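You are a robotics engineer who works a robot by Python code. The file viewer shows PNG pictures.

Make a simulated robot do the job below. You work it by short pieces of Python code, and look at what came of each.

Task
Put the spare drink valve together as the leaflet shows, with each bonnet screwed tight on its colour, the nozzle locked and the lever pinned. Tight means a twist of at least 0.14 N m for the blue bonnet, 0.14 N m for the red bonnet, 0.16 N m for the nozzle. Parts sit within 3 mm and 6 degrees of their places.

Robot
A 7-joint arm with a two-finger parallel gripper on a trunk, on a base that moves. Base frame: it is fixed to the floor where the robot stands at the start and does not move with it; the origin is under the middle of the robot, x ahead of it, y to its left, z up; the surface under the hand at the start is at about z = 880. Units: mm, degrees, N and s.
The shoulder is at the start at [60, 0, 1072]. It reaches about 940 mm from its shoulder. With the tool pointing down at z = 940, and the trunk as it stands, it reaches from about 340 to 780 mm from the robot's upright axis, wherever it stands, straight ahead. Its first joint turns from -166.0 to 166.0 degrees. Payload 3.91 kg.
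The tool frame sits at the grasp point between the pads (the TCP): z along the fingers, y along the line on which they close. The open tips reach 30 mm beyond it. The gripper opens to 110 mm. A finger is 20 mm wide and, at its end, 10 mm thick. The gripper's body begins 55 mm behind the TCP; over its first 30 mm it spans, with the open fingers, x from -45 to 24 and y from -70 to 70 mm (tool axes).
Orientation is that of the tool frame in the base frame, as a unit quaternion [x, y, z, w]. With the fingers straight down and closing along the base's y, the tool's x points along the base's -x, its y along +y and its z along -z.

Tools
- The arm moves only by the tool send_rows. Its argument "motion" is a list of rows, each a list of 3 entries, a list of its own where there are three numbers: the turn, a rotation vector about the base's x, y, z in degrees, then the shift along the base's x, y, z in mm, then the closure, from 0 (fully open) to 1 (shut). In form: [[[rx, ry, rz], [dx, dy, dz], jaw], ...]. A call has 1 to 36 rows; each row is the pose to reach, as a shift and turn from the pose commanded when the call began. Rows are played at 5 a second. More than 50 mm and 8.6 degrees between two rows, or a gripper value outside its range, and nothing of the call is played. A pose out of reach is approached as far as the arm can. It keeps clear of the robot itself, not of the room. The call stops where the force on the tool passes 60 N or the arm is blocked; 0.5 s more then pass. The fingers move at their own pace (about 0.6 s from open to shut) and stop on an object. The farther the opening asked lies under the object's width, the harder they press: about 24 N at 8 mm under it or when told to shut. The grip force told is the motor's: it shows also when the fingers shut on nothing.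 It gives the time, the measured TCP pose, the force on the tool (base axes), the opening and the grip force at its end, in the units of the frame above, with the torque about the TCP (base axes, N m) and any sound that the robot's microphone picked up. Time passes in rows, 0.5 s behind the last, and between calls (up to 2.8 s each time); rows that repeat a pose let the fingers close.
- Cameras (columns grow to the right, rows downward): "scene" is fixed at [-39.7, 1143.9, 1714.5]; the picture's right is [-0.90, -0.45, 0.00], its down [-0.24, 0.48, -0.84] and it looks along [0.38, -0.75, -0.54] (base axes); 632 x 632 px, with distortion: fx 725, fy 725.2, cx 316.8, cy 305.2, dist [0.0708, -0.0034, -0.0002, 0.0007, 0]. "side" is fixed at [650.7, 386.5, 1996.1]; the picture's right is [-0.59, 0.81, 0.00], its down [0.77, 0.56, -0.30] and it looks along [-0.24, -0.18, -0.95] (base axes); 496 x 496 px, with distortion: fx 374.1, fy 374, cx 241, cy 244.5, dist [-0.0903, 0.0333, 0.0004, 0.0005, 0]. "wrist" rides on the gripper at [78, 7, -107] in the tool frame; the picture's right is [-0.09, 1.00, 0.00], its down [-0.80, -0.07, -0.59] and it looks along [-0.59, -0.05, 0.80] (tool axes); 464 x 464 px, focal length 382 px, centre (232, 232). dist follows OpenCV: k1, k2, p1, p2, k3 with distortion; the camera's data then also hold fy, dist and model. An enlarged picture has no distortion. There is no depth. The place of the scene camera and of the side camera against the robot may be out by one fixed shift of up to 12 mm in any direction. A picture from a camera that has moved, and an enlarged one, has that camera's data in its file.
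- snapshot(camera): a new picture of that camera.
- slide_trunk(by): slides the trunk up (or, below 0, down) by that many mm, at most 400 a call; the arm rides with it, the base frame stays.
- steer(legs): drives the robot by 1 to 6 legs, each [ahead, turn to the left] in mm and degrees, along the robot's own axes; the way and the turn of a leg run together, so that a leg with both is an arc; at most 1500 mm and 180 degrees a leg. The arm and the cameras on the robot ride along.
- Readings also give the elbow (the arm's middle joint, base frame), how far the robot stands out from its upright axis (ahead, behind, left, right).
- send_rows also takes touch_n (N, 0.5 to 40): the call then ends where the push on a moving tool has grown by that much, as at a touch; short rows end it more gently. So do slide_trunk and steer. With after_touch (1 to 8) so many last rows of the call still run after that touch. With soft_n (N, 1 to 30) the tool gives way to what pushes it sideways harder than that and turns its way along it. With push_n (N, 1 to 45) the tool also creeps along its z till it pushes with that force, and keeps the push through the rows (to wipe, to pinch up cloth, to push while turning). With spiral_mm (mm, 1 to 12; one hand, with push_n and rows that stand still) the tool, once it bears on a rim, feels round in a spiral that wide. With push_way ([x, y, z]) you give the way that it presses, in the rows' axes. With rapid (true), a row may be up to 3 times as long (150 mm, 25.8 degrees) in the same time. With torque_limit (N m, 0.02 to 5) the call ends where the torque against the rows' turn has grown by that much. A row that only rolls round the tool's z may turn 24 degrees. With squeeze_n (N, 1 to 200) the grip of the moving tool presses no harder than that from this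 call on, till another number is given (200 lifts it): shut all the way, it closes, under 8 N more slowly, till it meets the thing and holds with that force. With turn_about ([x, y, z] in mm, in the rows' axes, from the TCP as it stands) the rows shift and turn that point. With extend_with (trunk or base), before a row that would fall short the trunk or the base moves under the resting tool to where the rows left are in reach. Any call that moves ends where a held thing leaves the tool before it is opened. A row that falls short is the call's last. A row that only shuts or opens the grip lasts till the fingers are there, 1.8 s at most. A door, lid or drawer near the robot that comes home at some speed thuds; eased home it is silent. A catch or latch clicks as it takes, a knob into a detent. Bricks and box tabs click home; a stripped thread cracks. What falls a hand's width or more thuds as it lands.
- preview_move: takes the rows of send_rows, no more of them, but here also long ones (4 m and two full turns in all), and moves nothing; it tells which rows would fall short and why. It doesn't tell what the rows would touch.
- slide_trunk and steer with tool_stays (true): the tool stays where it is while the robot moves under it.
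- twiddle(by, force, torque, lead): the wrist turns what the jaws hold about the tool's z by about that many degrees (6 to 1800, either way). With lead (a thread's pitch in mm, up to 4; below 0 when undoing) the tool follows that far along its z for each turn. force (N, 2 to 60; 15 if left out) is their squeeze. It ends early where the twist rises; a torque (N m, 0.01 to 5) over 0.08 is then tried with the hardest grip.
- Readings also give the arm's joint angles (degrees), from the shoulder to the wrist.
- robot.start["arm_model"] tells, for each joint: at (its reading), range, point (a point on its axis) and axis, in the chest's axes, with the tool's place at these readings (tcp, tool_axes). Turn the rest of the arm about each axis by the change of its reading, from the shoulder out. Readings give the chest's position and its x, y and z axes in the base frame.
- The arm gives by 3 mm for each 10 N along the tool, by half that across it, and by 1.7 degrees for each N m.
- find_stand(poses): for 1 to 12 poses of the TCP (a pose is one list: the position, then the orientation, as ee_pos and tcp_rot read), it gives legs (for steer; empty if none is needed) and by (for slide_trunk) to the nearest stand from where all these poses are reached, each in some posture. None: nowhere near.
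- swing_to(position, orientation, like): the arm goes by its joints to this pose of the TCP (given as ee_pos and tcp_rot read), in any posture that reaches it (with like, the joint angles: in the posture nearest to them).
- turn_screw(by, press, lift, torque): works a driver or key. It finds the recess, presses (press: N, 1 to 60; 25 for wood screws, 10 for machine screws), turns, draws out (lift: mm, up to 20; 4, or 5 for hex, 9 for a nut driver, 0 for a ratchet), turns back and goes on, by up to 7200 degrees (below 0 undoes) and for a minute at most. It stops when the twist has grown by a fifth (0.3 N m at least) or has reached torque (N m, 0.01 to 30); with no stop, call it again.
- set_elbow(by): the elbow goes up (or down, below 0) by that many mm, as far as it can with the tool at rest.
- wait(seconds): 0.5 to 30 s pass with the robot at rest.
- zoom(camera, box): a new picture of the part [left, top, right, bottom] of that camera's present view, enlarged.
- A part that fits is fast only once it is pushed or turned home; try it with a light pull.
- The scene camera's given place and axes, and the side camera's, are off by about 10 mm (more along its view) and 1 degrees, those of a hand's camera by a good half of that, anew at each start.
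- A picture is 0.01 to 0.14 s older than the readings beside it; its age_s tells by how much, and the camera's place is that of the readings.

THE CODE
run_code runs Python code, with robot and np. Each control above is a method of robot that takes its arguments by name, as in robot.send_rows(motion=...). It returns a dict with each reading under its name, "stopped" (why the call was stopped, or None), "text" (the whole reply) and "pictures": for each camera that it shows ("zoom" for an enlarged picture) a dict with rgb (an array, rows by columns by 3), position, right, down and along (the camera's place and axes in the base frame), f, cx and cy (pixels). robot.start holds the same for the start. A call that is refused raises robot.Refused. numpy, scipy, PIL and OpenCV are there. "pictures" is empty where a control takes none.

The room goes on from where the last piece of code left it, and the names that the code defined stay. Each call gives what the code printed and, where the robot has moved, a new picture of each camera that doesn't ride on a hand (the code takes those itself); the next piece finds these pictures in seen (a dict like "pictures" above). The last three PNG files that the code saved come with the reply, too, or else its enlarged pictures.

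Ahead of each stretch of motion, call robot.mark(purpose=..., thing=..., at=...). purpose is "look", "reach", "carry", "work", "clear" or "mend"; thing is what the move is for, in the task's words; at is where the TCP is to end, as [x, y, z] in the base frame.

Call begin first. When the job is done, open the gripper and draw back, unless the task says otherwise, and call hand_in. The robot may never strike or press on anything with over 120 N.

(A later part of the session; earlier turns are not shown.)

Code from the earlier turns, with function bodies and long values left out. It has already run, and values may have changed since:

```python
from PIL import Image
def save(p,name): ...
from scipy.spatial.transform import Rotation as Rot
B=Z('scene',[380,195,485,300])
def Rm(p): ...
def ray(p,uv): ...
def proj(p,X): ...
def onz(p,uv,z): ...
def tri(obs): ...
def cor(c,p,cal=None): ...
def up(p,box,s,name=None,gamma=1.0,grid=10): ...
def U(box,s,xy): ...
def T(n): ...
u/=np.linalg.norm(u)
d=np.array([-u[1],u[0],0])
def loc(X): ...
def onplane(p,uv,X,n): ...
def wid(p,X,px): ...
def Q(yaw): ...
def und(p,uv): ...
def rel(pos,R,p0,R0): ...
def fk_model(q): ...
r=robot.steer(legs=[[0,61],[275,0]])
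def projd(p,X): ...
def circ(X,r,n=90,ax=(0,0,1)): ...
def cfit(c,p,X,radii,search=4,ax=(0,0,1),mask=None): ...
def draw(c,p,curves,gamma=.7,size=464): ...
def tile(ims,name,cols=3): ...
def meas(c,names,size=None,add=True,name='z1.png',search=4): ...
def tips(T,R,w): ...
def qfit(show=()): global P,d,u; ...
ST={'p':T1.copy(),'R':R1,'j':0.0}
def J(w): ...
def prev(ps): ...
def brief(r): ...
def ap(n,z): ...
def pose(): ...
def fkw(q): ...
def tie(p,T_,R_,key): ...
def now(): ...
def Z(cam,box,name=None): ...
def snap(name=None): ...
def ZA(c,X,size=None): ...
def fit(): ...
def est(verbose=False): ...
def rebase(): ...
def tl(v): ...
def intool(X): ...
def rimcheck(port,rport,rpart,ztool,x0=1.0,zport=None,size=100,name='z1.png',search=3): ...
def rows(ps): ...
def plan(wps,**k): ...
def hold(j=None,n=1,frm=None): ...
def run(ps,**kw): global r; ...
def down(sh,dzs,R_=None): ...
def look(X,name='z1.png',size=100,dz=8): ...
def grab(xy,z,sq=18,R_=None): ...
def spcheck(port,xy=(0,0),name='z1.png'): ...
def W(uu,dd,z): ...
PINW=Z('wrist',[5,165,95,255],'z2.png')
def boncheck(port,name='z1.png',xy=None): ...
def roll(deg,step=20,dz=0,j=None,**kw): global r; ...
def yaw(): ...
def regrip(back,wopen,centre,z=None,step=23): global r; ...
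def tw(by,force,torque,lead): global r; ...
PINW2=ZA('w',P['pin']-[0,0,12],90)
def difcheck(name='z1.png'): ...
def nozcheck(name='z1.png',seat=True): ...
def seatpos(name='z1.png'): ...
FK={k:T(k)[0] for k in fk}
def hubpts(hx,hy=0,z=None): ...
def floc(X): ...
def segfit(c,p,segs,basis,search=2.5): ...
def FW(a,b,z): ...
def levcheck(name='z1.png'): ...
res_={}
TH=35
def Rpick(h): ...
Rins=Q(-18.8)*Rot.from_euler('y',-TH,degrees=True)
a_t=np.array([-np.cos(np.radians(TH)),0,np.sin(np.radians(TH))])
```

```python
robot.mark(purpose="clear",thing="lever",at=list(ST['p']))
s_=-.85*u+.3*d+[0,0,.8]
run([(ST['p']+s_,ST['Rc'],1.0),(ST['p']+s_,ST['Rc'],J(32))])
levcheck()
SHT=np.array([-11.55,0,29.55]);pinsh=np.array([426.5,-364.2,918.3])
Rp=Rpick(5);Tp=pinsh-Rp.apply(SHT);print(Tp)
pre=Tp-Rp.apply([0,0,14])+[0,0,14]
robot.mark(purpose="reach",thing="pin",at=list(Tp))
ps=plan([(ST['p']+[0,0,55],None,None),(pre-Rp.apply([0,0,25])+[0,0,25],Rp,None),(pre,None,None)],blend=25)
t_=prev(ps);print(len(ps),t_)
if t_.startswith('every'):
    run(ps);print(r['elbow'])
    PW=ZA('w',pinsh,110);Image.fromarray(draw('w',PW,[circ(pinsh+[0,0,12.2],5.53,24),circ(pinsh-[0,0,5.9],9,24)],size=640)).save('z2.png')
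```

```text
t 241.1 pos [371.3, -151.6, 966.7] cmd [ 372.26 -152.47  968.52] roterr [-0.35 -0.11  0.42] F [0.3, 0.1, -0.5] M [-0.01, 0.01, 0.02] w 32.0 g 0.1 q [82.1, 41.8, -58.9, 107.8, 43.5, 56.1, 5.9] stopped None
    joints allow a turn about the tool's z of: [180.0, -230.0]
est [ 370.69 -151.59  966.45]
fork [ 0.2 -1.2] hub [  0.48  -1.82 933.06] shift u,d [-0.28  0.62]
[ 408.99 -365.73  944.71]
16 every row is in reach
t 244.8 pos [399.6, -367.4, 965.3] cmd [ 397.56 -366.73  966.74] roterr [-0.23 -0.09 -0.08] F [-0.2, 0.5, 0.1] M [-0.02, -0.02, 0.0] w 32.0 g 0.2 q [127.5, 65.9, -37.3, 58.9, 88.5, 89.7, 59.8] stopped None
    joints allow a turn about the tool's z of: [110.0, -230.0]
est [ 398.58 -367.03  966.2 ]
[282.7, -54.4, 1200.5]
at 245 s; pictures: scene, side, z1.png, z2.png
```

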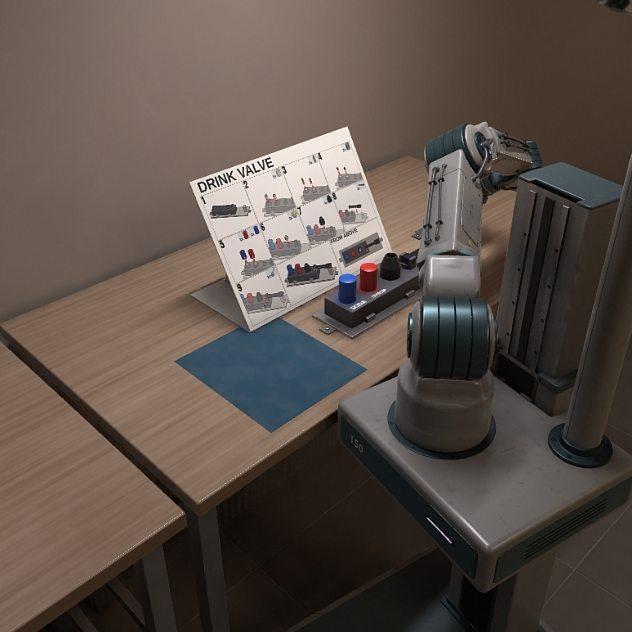

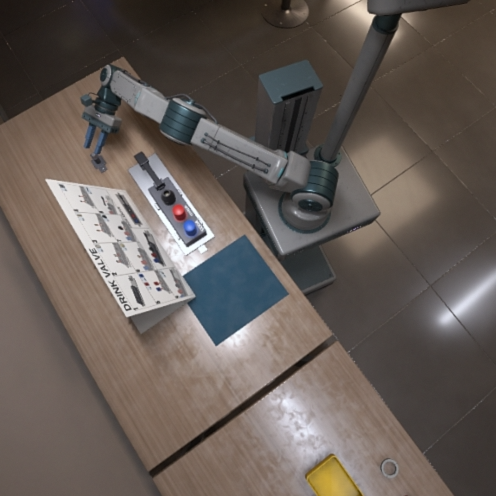

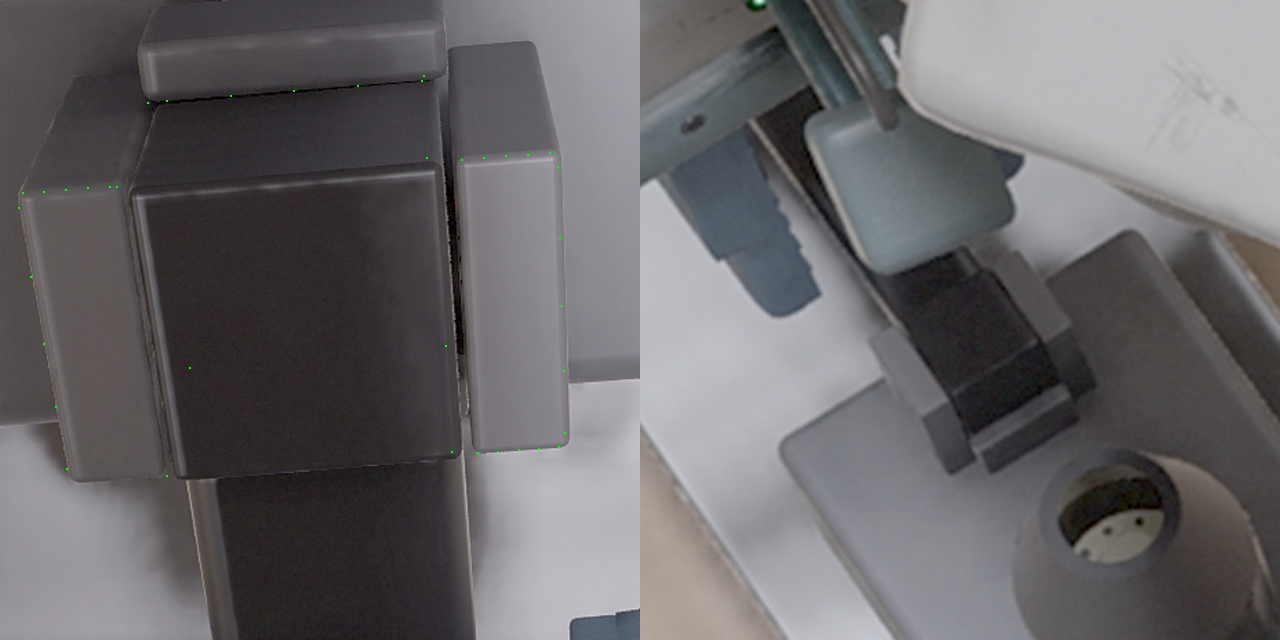

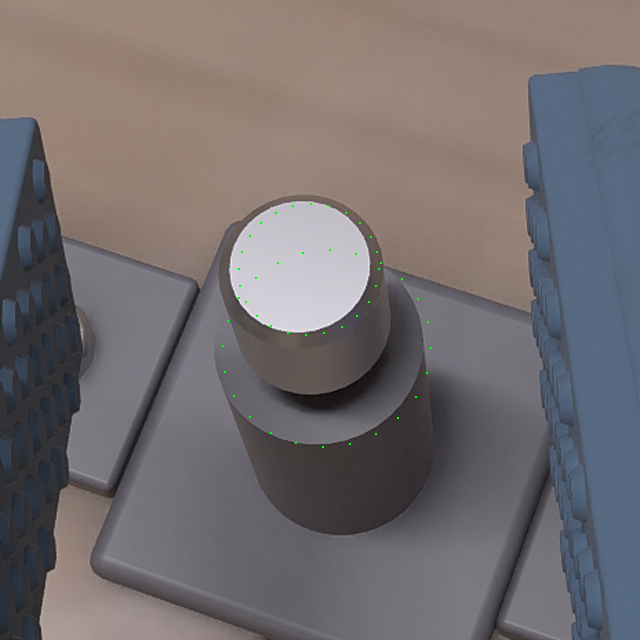

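```python
X,rr,_=cfit('w',PW,pinsh+[0,0,12.2],[5.53],2);print(X,rr)
Tp=X-[0,0,12.2]-Rp.apply(SHT)
run(plan([(Tp,None,J(26))],acc=7))
PW=ZA('w',pinsh,110);X,rr,_=cfit('w',PW,pinsh+[0,0,12.2],[5.53],2);print(X,rr,'shoulder in tool',intool(X-[0,0,12.2]),'want',SHT,'shift',X-[0,0,12.2]-tl(SHT))
cv=[circ(X,5.53,24),tips(ST['p'],ST['R'],r['gripper_width'])]
tile([draw('w',PW,cv,size=640),draw('s',ZA('s',pinsh),cv,size=496*3,gamma=.6)[424:1064,424:1064]],'z1.png')
```

```text
[ 426.71 -363.53  930.5 ] [5.55]
t 245.8 pos [411.5, -366.4, 945.2] cmd [ 409.19 -365.06  944.71] roterr [-0.23  0.01 -0.08] F [0.4, -0.2, 0.3] M [0.01, 0.01, 0.0] w 26.1 g 0.1 q [126.9, 67.6, -36.3, 58.7, 89.1, 87.9, 59.0] stopped None
    joints allow a turn about the tool's z of: [110.0, -230.0]
est [ 410.99 -366.15  945.37]
[ 426.78 -363.56  930.5 ] [5.55] shoulder in tool [-13.02  -1.32  28.6 ] want [-11.55   0.    29.55] shift [-1.73  1.17 -0.66]
at 246 s; pictures: scene, side, z1.png
```

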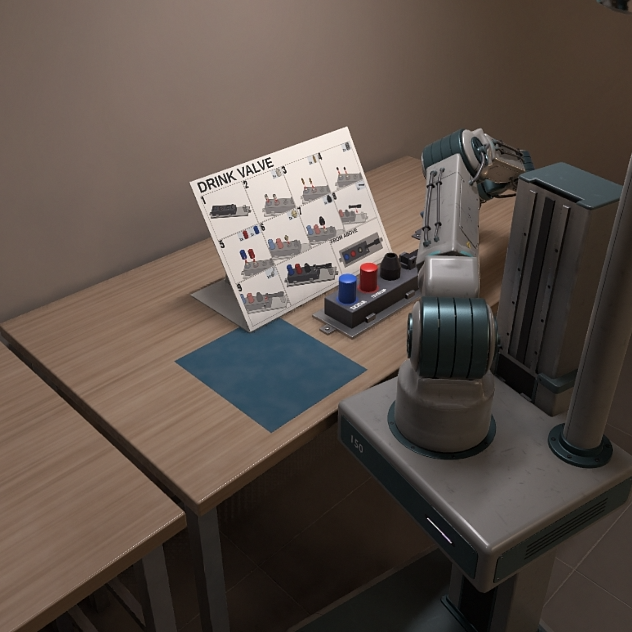

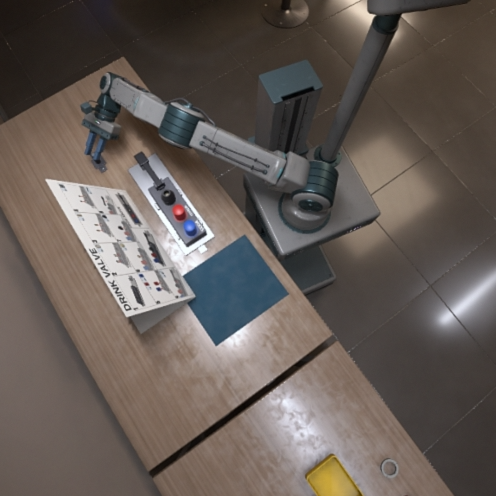

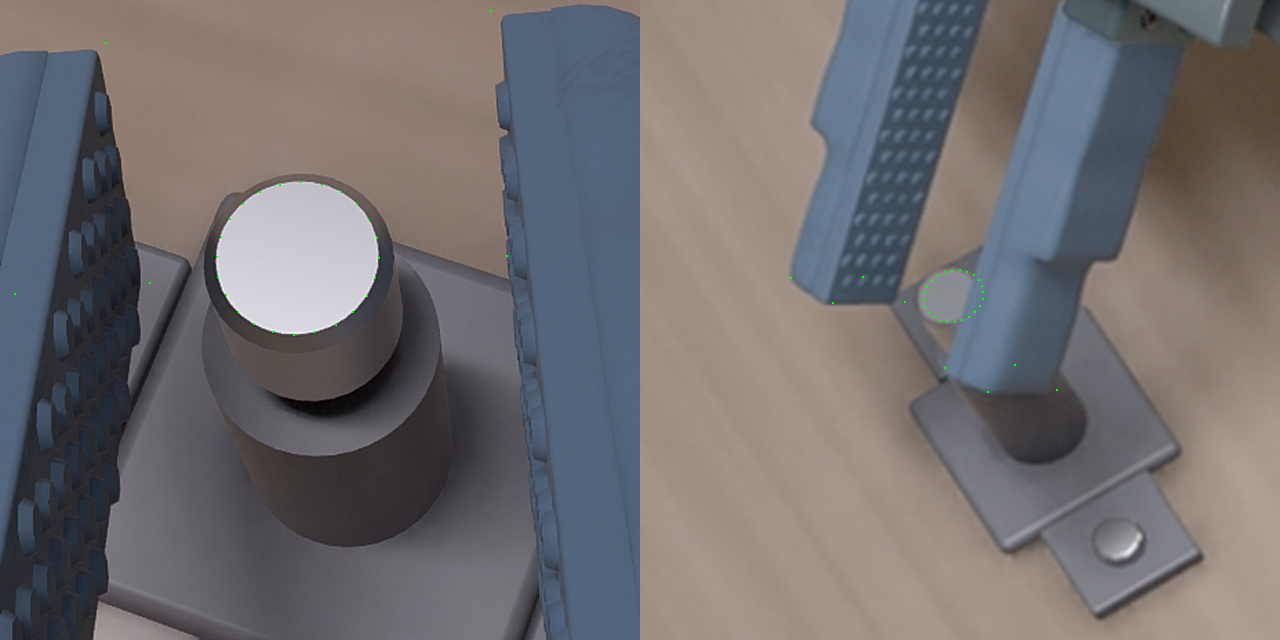

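```python
s_=np.array([-1.6,1.1,-.5])
run([(ST['p']+s_,ST['Rc'],J(22)),(ST['p']+s_,ST['Rc'],1.0)])
PW=ZA('w',pinsh,90);X,rr,_=cfit('w',PW,pinsh+[0,0,12.2],[5.53],2);print(X,rr,'shoulder in tool',intool(X-[0,0,12.2]))
c0=proj(cor('w',PW),X-[0,0,12.2]);X2,r2,_=cfit('w',PW,X-[0,0,12.2],[6.5],1,mask=lambda q:q[:,1]>c0[1]+20);print(X2,r2,intool(X2))
cv=[circ(X,5.53,24),circ(X2,6.5,24)]
tile([draw('w',PW,cv,size=640),draw('s',ZA('s',pinsh),[],size=496*3,gamma=.6)[424:1064,424:1064]],'z1.png')
hole=FW(0,-15.3,942.9)
TOPT=intool(X);SH=intool(X2)
Tin=hole-d*(35+12)-Rins.apply(SH);print(Tin,loc(Tin))
ps=plan([(ST['p']+[0,0,68],None,None),(W(300,-30,1050),Rot.from_rotvec((Rins*ST['Rc'].inv()).as_rotvec()*.5)*ST['Rc'],None),(Tin-d*12+[0,0,45],Rins,None),(Tin,None,None)],blend=22)
print(len(ps),prev(ps),np.degrees((Rins*ST['Rc'].inv()).as_rotvec()))
```

```text
t 246.5 pos [409.7, -364.6, 945.7] cmd [ 409.39 -365.05  944.87] roterr [-0.23  0.01 -0.08] F [1.0, -0.4, 0.3] M [-0.03, -0.04, -0.02] w 11.8 g 23.8 q [126.8, 67.2, -36.3, 59.6, 89.1, 87.9, 58.4] stopped None
    joints allow a turn about the tool's z of: [110.0, -230.0]
est [ 409.23 -364.28  945.45]
[ 426.13 -362.83  930.5 ] [5.56] shoulder in tool [-12.52  -0.13  29.47]
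[ 426.07 -362.94  918.3 ] [6.51] [-12.56  -0.02  29.41]
[300.14 -86.3  959.78] [180.1  -89.57 959.78]
27 every row is in reach [-115.82   14.02  114.16]
at 247 s; pictures: scene, side, z1.png
```

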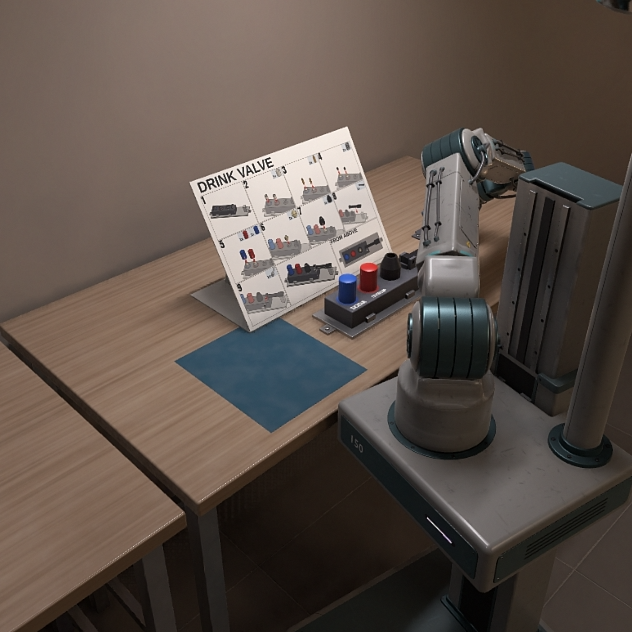

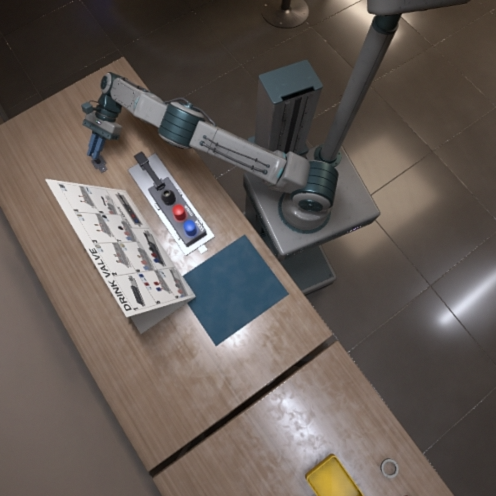

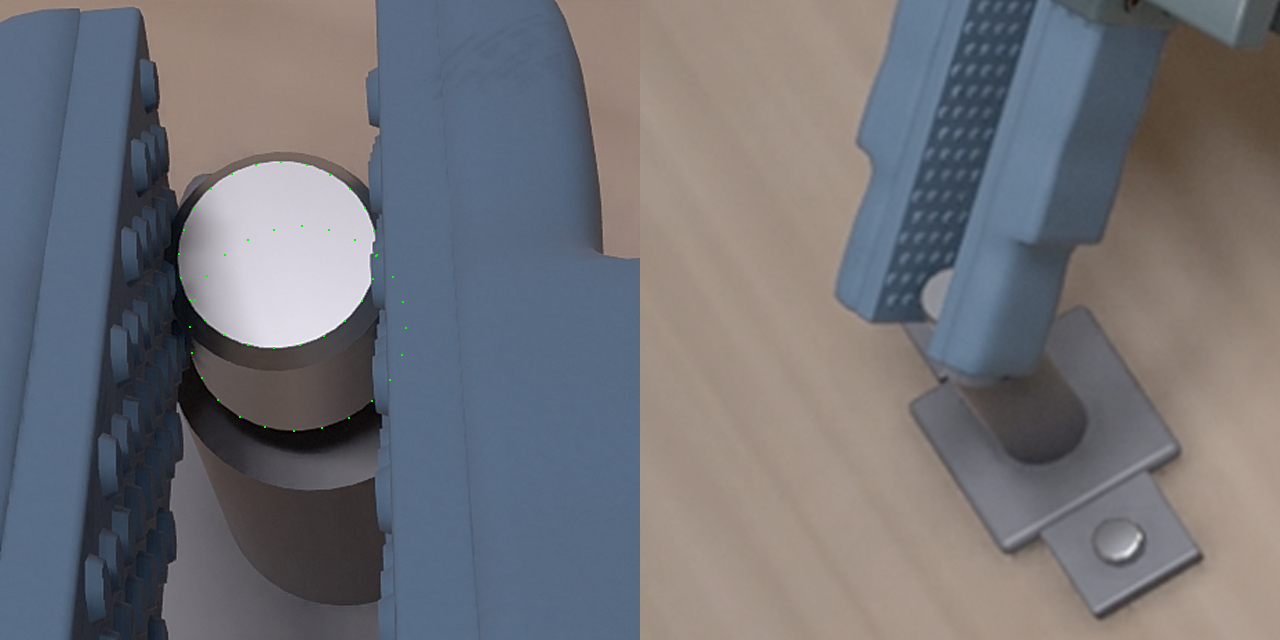

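```python
robot.mark(purpose="carry",thing="pin",at=list(Tin))
p0=down([0,0],[-4,-11,-20,-30,-41])
ps=p0+plan([(ST['p']+[0,0,70],None,None),(W(300,-30,1045),Rot.from_rotvec((Rins*ST['Rc'].inv()).as_rotvec()*.5)*ST['Rc'],None),(Tin-d*8+[0,0,35],Rins,None),(Tin,None,None)],blend=20,start=p0[-1])
print(len(ps));run(ps)
PW=ZA('w',hole-d*20,110)
def pinpts(L=35,ax=None,sh=None):
    ax=ST['R'].apply(a_t if ax is None else ax);s0=tl(SH if sh is None else sh)
    return [circ(s0-12.2*ax,5.53,20,ax),circ(s0,6.5,20,ax),circ(s0+L*ax,3.1,14,ax)]
cv=pinpts()+[circ(hole,3.7,16,d),np.array(list(FK.values()))]
Image.fromarray(draw('w',PW,cv,size=928,gamma=.5)).save('z1.png')
PS=ZA('s',hole-d*20);PC=ZA('c',hole-d*20)
tile([draw('s',PS,cv,size=496*3,gamma=.6)[424:1064,424:1064],draw('c',PC,cv,size=632*3,gamma=.5)[628:1268,628:1268]],'z2.png')
```

```text
31
t 253.2 pos [298.4, -86.4, 959.0] cmd [300.14 -86.3  959.78] roterr [-0.04  0.08  0.19] F [0.5, 0.2, -0.8] M [-0.03, 0.03, -0.02] w 11.8 g 23.9 q [112.0, 21.6, -39.1, 136.3, 79.0, 46.9, -137.7] stopped None
    joints allow a turn about the tool's z of: [310.0, -30.0]
est [298.34 -86.63 959.07]
at 253 s; pictures: scene, side, z1.png, z2.png
```

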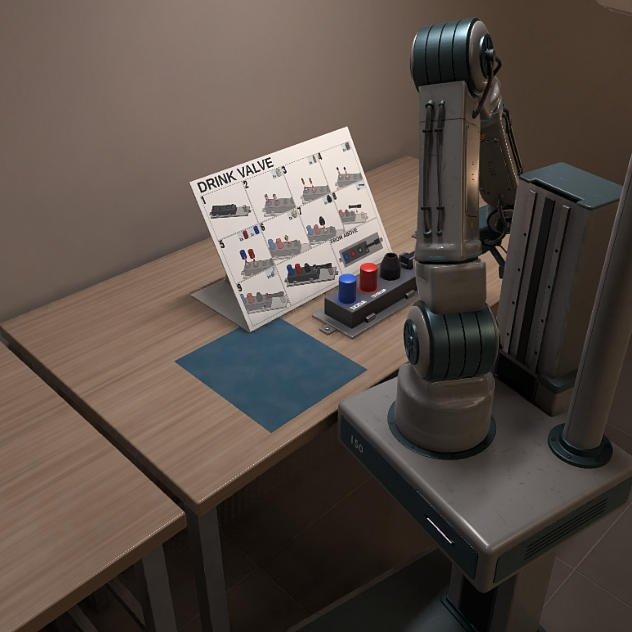

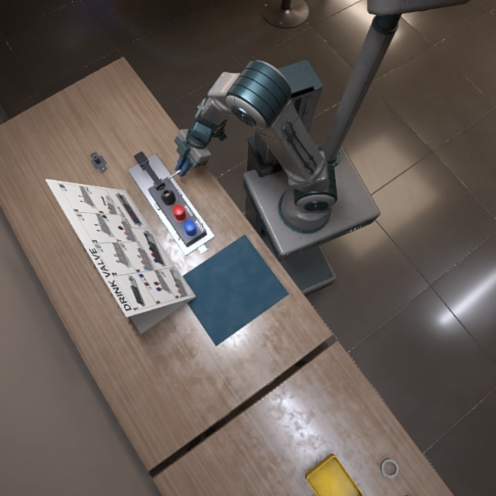

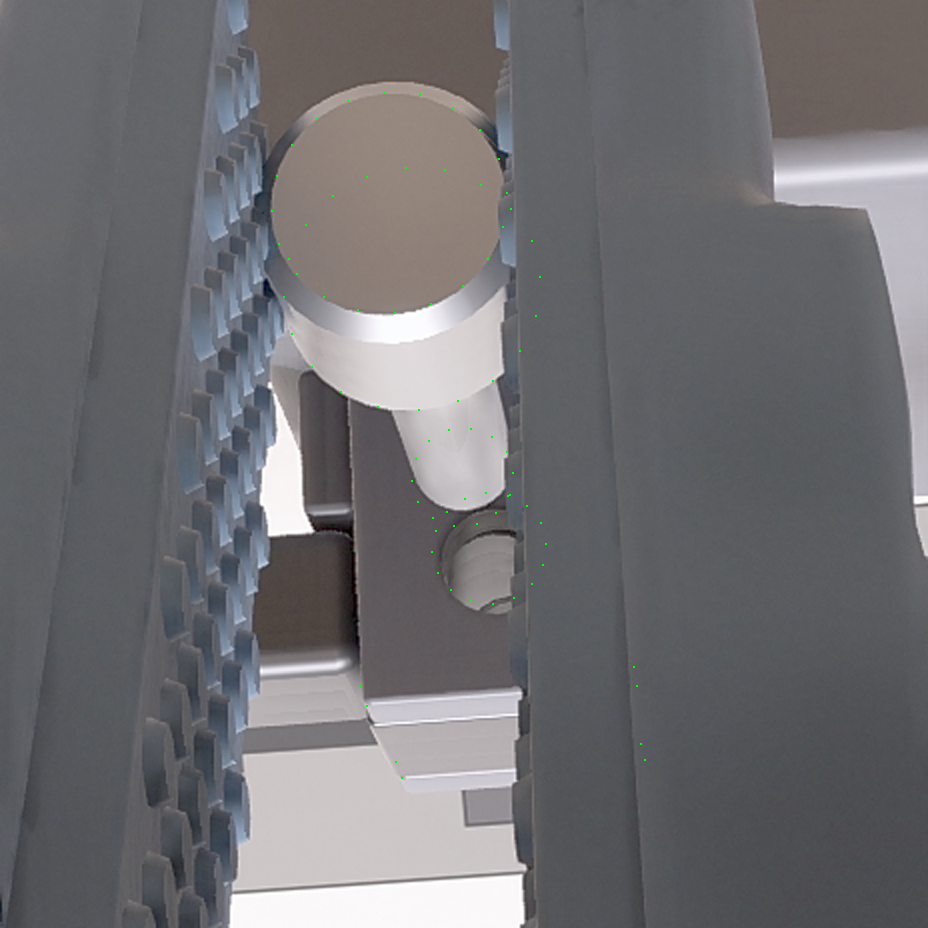

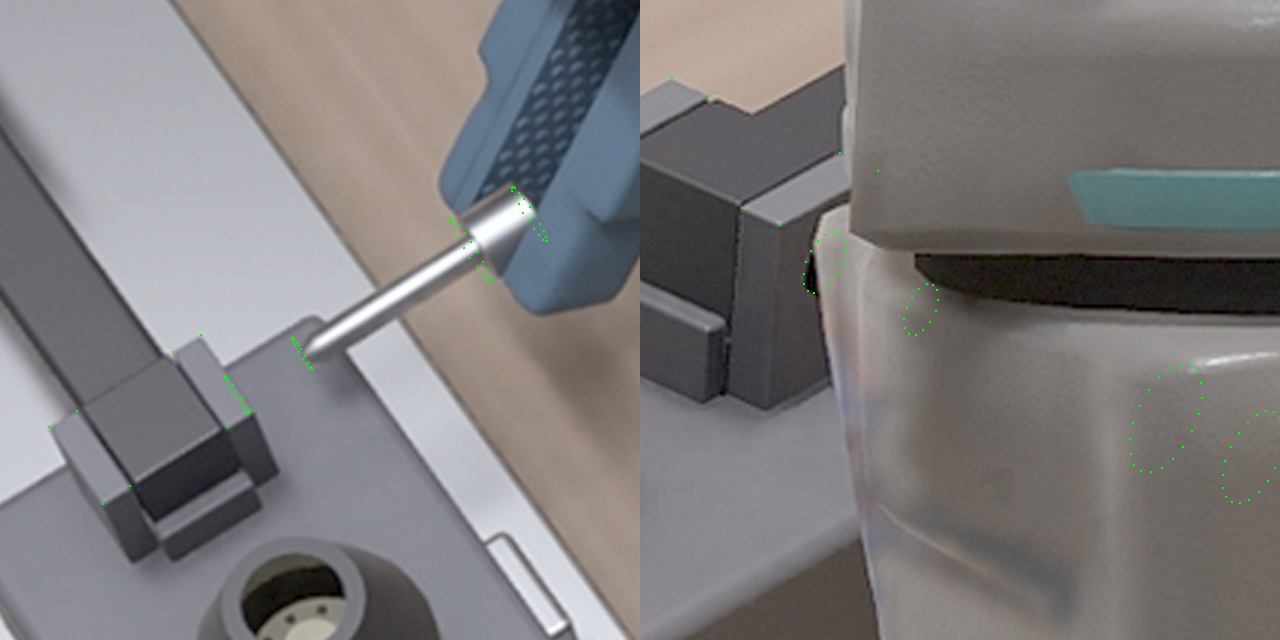

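```python
ims=[ZA('s',hole-d*20)['rgb'].astype(float) for _ in range(4)];PSm=dict(PS);PSm['rgb']=np.mean(ims,0)
up(PSm,(205,190,335,300),8,'z2.png',.7)
PW=ZA('w',hole-d*22,78);up(PW,(0,0,464,464),2,'z1.png',1.0,20)
pc=cor('w',PW);ps_=cor('s',PS);ax=ST['R'].apply(a_t)
for L in (-12.2,0,20,32,35,38): print(L,proj(pc,tl(SH)+L*ax),proj(ps_,tl(SH)+L*ax),pc['f']/((tl(SH)+L*ax-pc['position'])@pc['along']),floc(tl(SH)+L*ax))
c0=proj(pc,hole);Xh,rh,_=cfit('w',PW,hole,[3.7],1.5,ax=d,mask=lambda q:q[:,0]<c0[0]+12);print('hole',floc(Xh),rh,proj(pc,Xh))
```

```text
-12.2 [178.94  58.54] [317.6  212.52] 15.017879402540764 [  0.86 -76.16 942.15]
0 [194.99 118.93] [298.12 224.49] 13.954552612375762 [  0.82 -63.96 942.11]
20 [216.9  201.35] [266.04 244.2 ] 12.503270221811096 [  0.77 -43.96 942.05]
32 [227.98 243.05] [246.7  256.08] 11.768887150460253 [  0.74 -31.96 942.01]
35 [230.55 252.73] [241.86 259.06] 11.598575753244656 [  0.73 -28.96 942.  ]
38 [233.05 262.12] [237.01 262.04] 11.433123303956881 [  0.73 -25.96 941.99]
hole [ -0.25 -15.3  943.62] [3.62] [252.71 310.23]
at 253 s; pictures: z2.png, z1.png
```

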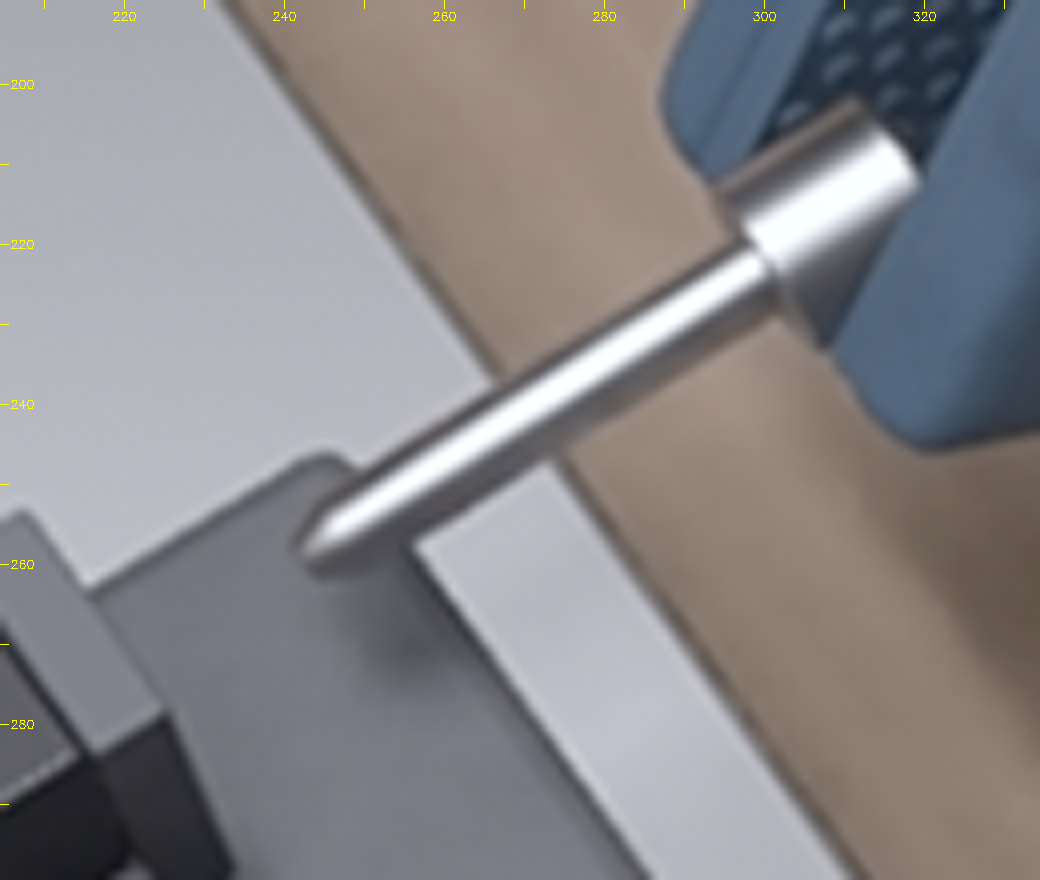

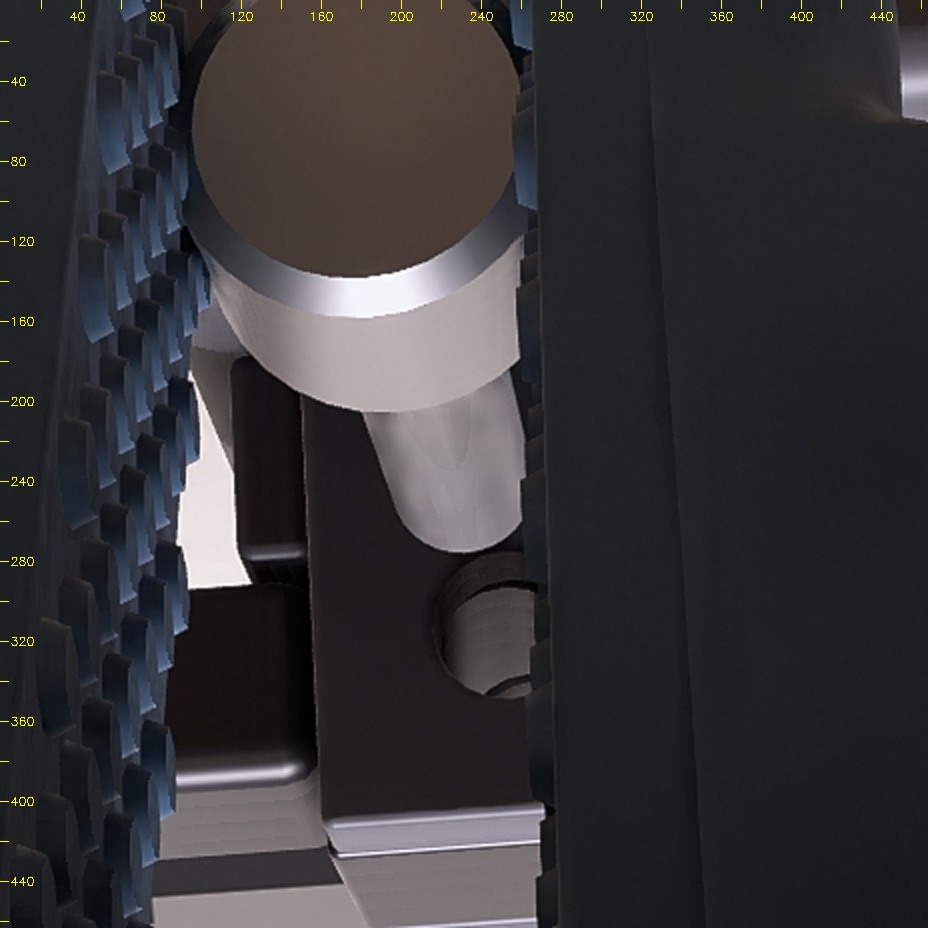

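```python
robot.mark(purpose="work",thing="pin",at=list(hole-Rins.apply(SH)))
def fwd(sh,ds): return [(ST['p']+np.array(sh)+d*x,ST['Rc'],ST['j']) for x in ds]
run(fwd(-.7*u+[0,0,1.4],[3,7.5,10.5]))
def pincheck(fit_=True):
    PW=ZA('w',hole-d*12,78);pc=cor('w',PW);ax=ST['R'].apply(a_t)
    sg=[(FW(8.85,-15.3,933),FW(8.85,-15.3,950)),(FW(8,-15.3,951.5),FW(0,-15.3,951.5))]
    v=segfit('w',PW,sg,[u,[0,0,1.]],2.0);print('cheek offset u,z',v)
    c0=proj(pc,hole);Xh=hole+v[0]*u+[0,0,v[1]]
    if fit_: Xh,rh,_=cfit('w',PW,Xh,[3.62],.7,ax=d,mask=lambda q:(q[:,0]<c0[0]+12)&(q[:,1]>c0[1]));print('hole',floc(Xh),rh)
    print('tip',floc(tl(SH)+35*ax-.2*u),'shoulder',floc(tl(SH)))
    cv=pinpts(32)+[circ(Xh,3.62,16,d)]+[np.linspace(a,b,5)+v[0]*u+[0,0,v[1]] for a,b in sg]
    tile([draw('w',PW,cv,size=640,gamma=.7),draw('s',ZA('s',hole-d*8),pinpts(32),size=496*3,gamma=.7)[424:1064,424:1064]],'z1.png')
pincheck()
```

```text
t 254.1 pos [309.7, -89.0, 960.7] cmd [308.5  -89.35 960.47] roterr [0.07 0.07 0.23] F [-0.2, 0.6, -0.8] M [0.0, 0.02, 0.02] w 11.8 g 23.9 q [110.7, 21.5, -38.5, 135.8, 79.4, 46.1, -136.2] stopped None
    joints allow a turn about the tool's z of: [310.0, -30.0]
est [309.24 -88.18 960.52]
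cheek offset u,z [-0.4  0.5]
hole [ -0.15 -15.3  943.41] [3.28]
tip [ -1.57 -18.13 943.46] shoulder [ -1.25 -53.13 943.56]
at 254 s; pictures: scene, side, z1.png
```

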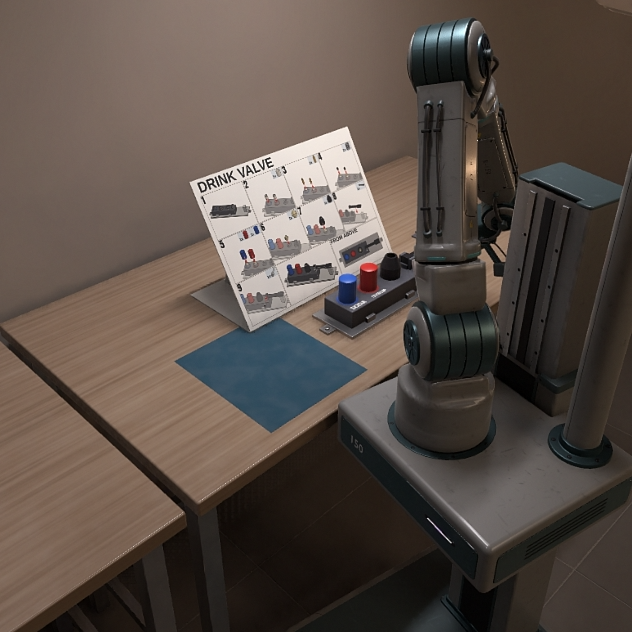

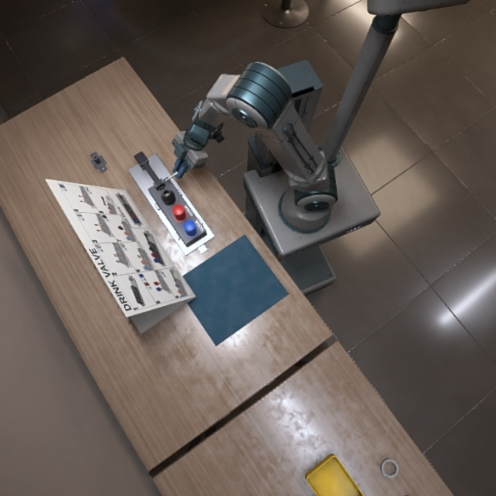

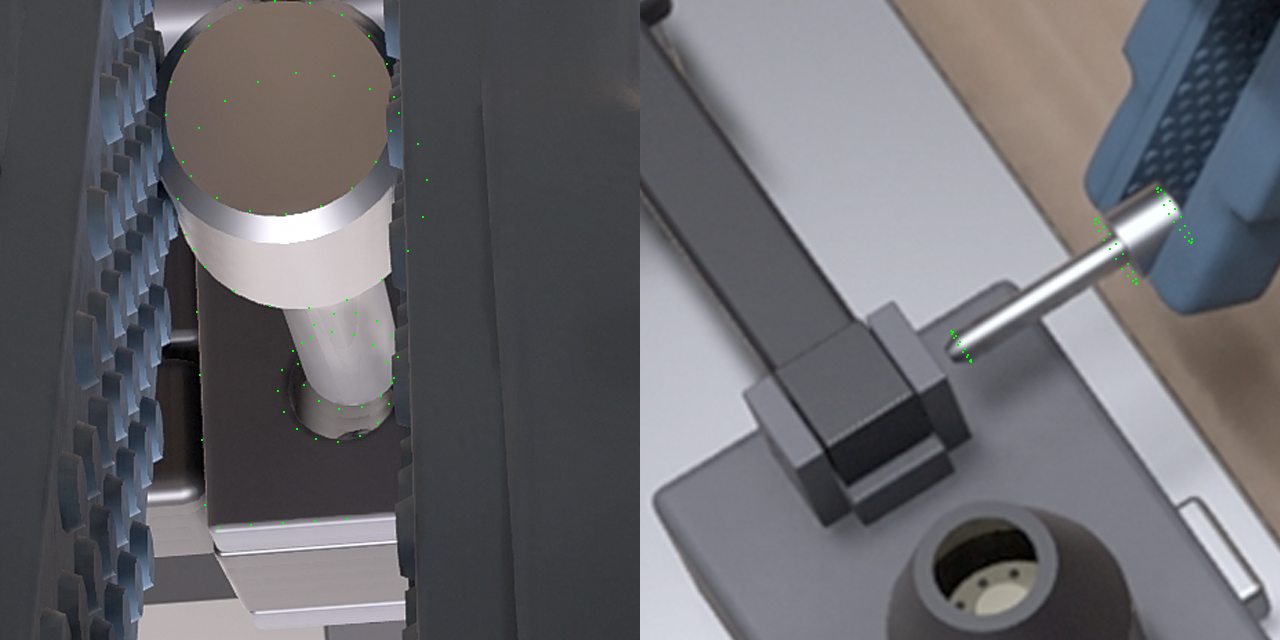

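```python
run(fwd(1.0*u+[0,0,-.15],[1,2.5,4.5,7,9.5,12,15,18.5,22,25,28,30.5,33,33,33]),touch_n=8)
pincheck(False)
```

```text
t 257.3 pos [339.7, -100.3, 960.7] cmd [340.16 -99.76 960.37] roterr [-0.02 -0.03  0.09] F [0.1, 0.8, 0.1] M [-0.01, 0.01, -0.01] w 11.8 g 24.6 q [108.0, 22.9, -36.6, 133.1, 81.4, 44.5, -132.8] stopped None
    mean force: [0.03, 0.36, -0.09]
    joints allow a turn about the tool's z of: [300.0, -40.0]
est [ 340.09 -100.63  960.34]
cheek offset u,z [-0.5  1.3]
tip [  0.36  15.1  943.34] shoulder [  0.64 -19.9  943.41]
at 257 s; pictures: scene, side, z1.png
```

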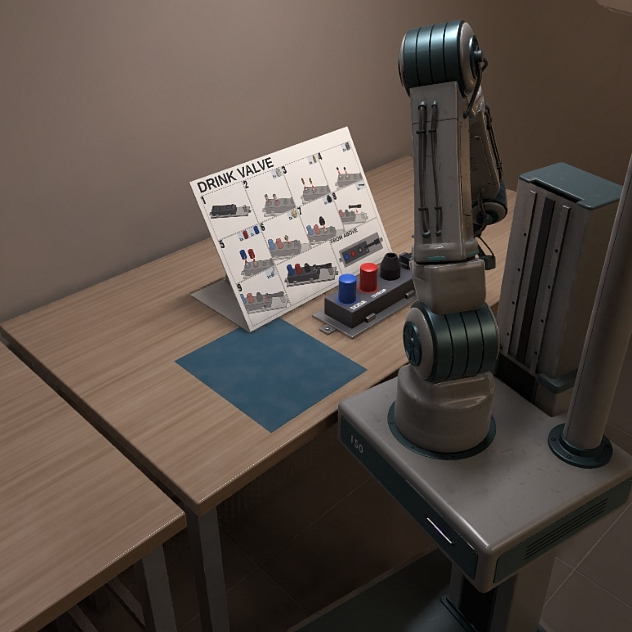

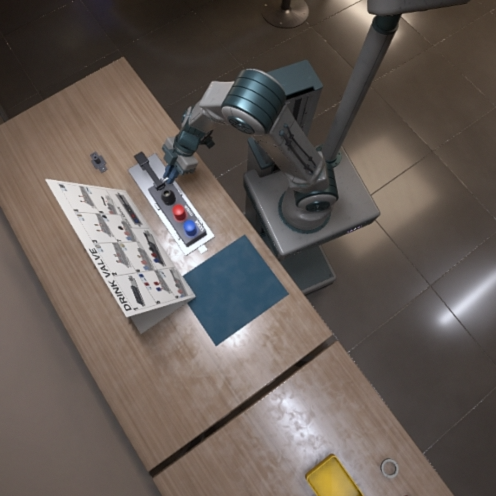

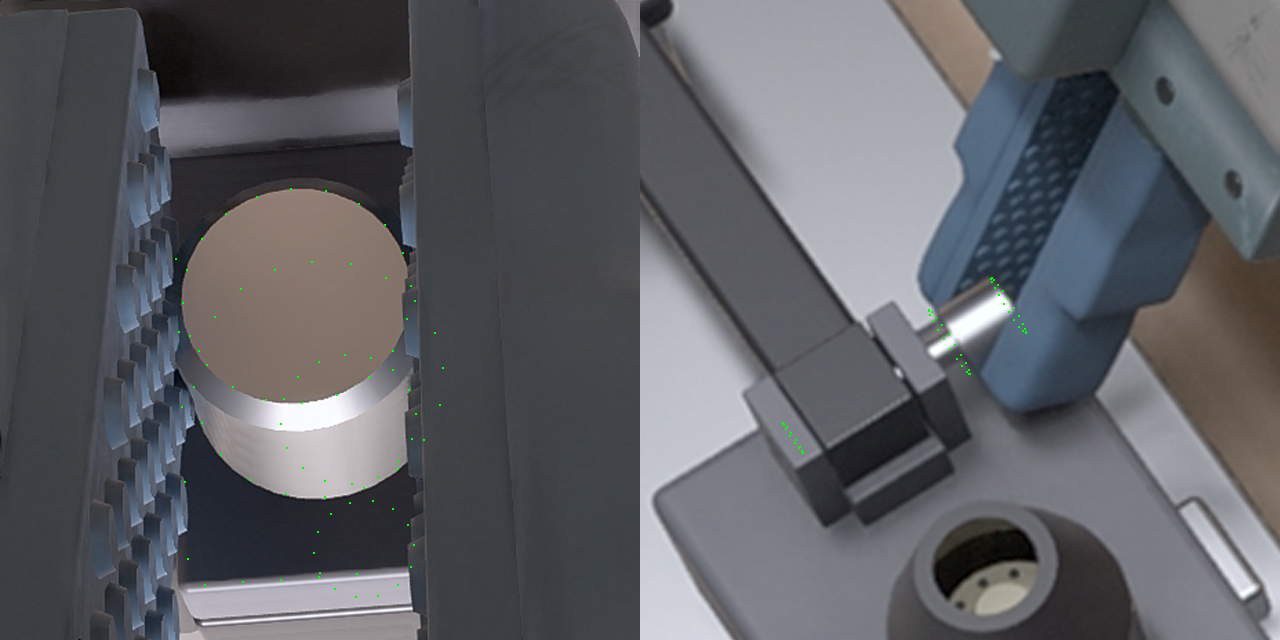

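```python
run(fwd([0,0,0],[1.5,3,4.3,5.4,6.3,7,7,7,7]),touch_n=18)
pincheck(False)
```

```text
t 259.3 pos [346.0, -101.0, 960.0] cmd [ 346.71 -102.88  960.34] roterr [0.17 0.42 0.12] F [-3.7, 2.2, -0.8] M [0.06, 0.1, -0.02] w 11.8 g 23.7 q [107.2, 23.0, -36.4, 132.5, 81.2, 44.0, -131.5] stopped None
    mean force: [-4.4, 2.66, -0.65]
    joints allow a turn about the tool's z of: [300.0, -40.0]
est [ 345.86 -101.78  960.62]
cheek offset u,z [-1.8  1.1]
tip [ -0.43  20.85 943.29] shoulder [ -0.15 -14.15 943.54]
at 259 s; pictures: scene, side, z1.png
```

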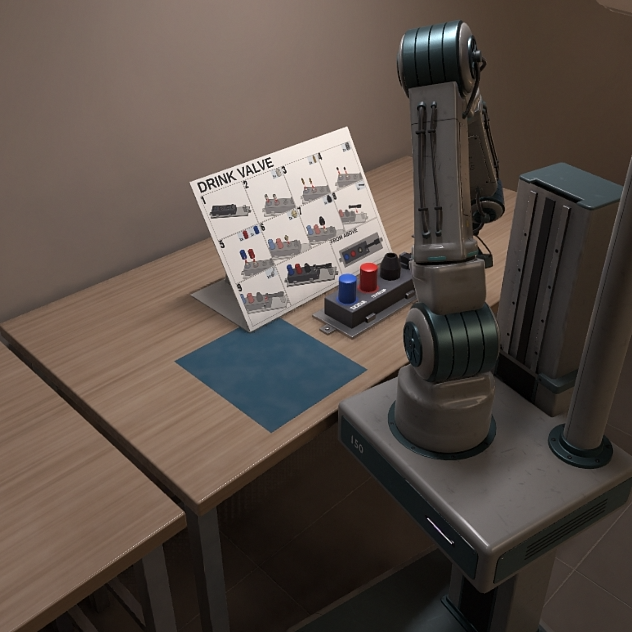

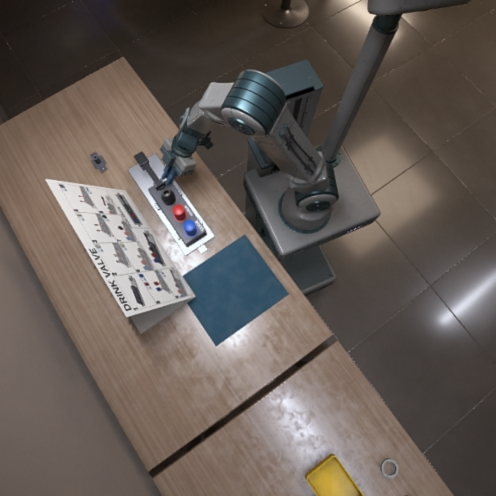

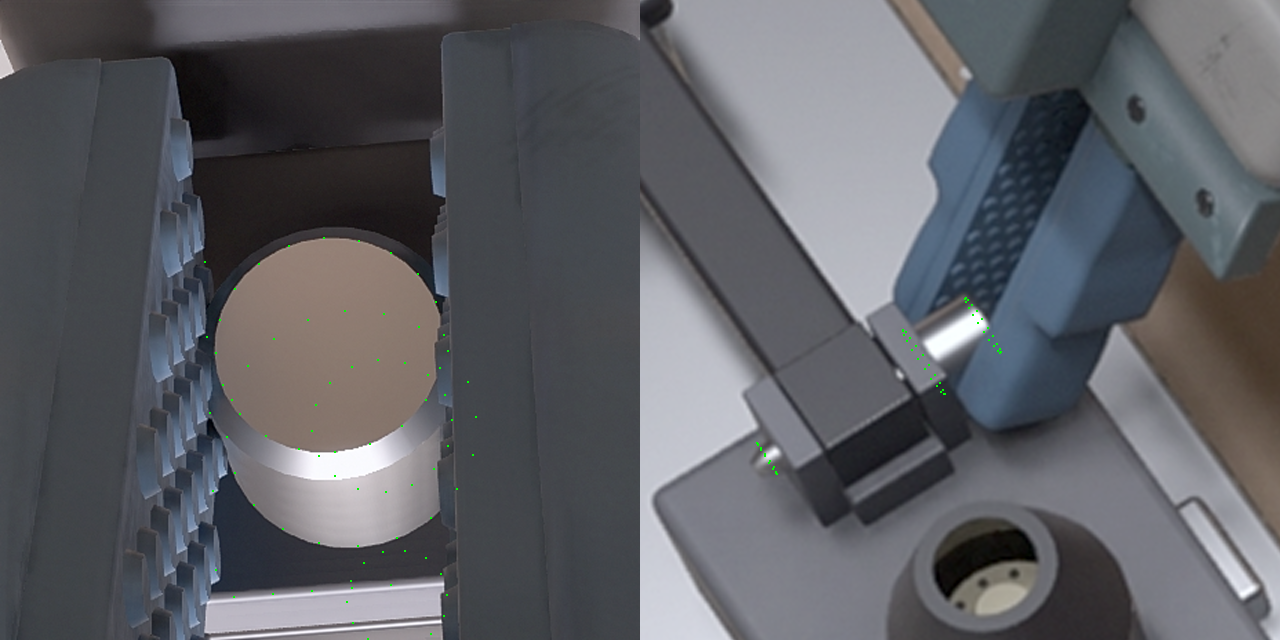

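```python
run(fwd(-.2*u,[.8,1.6,1.6,1.6]),touch_n=15)
run(fwd([0,0,0],[-1.6,-3.2,-3.2,-3.2,-3.2]))
pincheck(False)
```

```text
t 260.3 pos [346.0, -101.0, 960.0] cmd [ 347.44 -102.1   960.62] roterr [0.17 0.42 0.12] F [-5.4, 1.3, 0.7] M [0.04, 0.07, 0.0] w 11.7 g 23.8 q [107.2, 23.0, -36.4, 132.6, 81.4, 43.9, -131.6] stopped None
    mean force: [-5.87, 2.97, -0.02]
    joints allow a turn about the tool's z of: [300.0, -40.0]
est [ 345.78 -101.69  960.48]
t 261.4 pos [346.0, -100.9, 959.8] cmd [ 342.75 -100.66  960.48] roterr [0.15 0.31 0.12] F [-0.1, 0.6, 0.5] M [-0.03, -0.02, 0.03] w 11.7 g 24.7 q [107.4, 23.0, -36.4, 132.7, 81.6, 44.2, -132.1] stopped None
    mean force: [-0.54, -0.08, 0.19]
    joints allow a turn about the tool's z of: [300.0, -40.0]
est [ 345.68 -101.59  960.28]
cheek offset u,z [-1.9  0.8]
tip [ -0.51  20.68 943.18] shoulder [ -0.25 -14.32 943.31]
at 261 s; pictures: scene, side, z1.png
```

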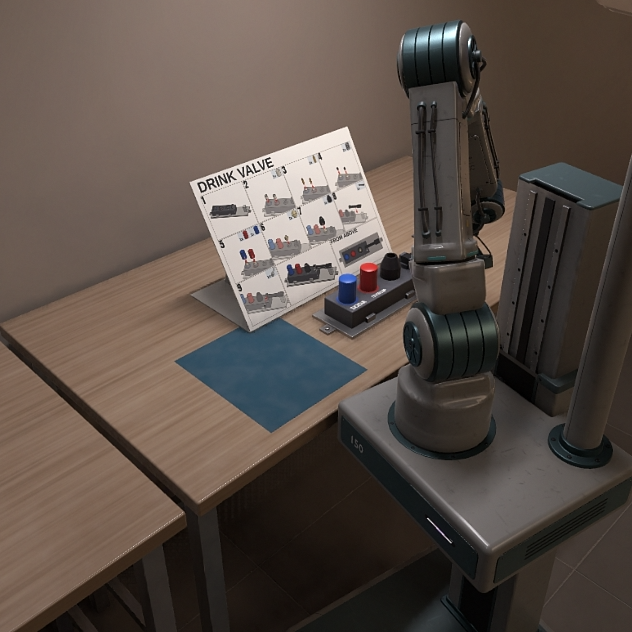

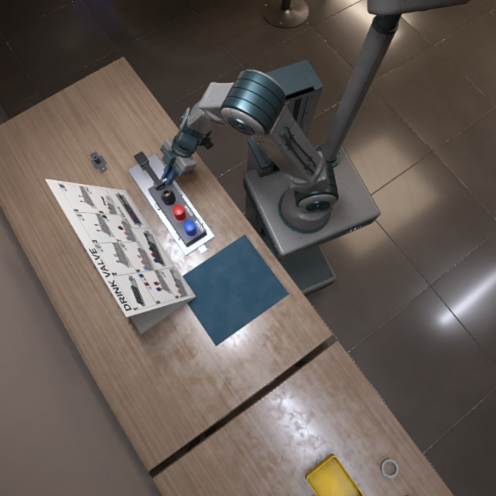

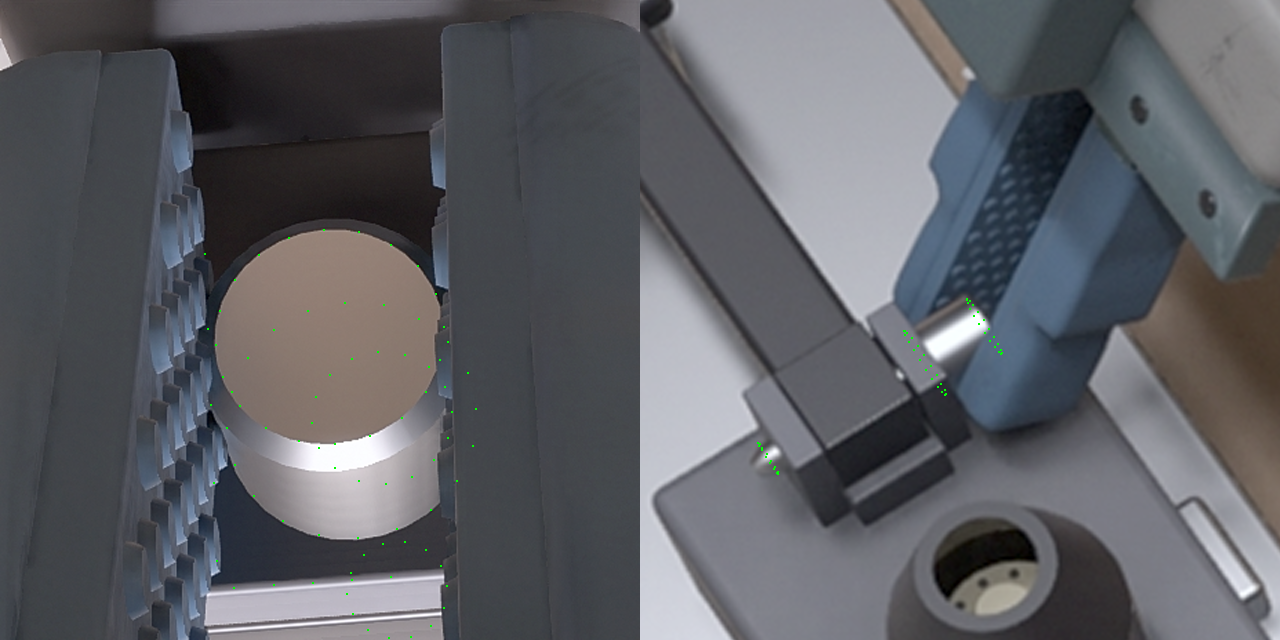

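```python
run(fwd([0,0,0],[-1.5,-1.5,-1.5,-1.5]))
pincheck(False)
```

```text
t 262.3 pos [344.4, -100.7, 960.7] cmd [ 344.26 -101.1   960.28] roterr [0.15 0.31 0.12] F [0.2, 0.9, -0.1] M [0.0, 0.01, 0.0] w 11.7 g 24.8 q [107.5, 23.0, -36.4, 132.9, 81.6, 44.2, -132.3] stopped None
    mean force: [0.04, -0.32, -0.22]
    joints allow a turn about the tool's z of: [300.0, -40.0]
est [ 344.28 -100.71  959.93]
cheek offset u,z [-2.   0.8]
tip [ -0.88  19.07 942.83] shoulder [ -0.63 -15.93 942.95]
at 262 s; pictures: scene, side, z1.png
```

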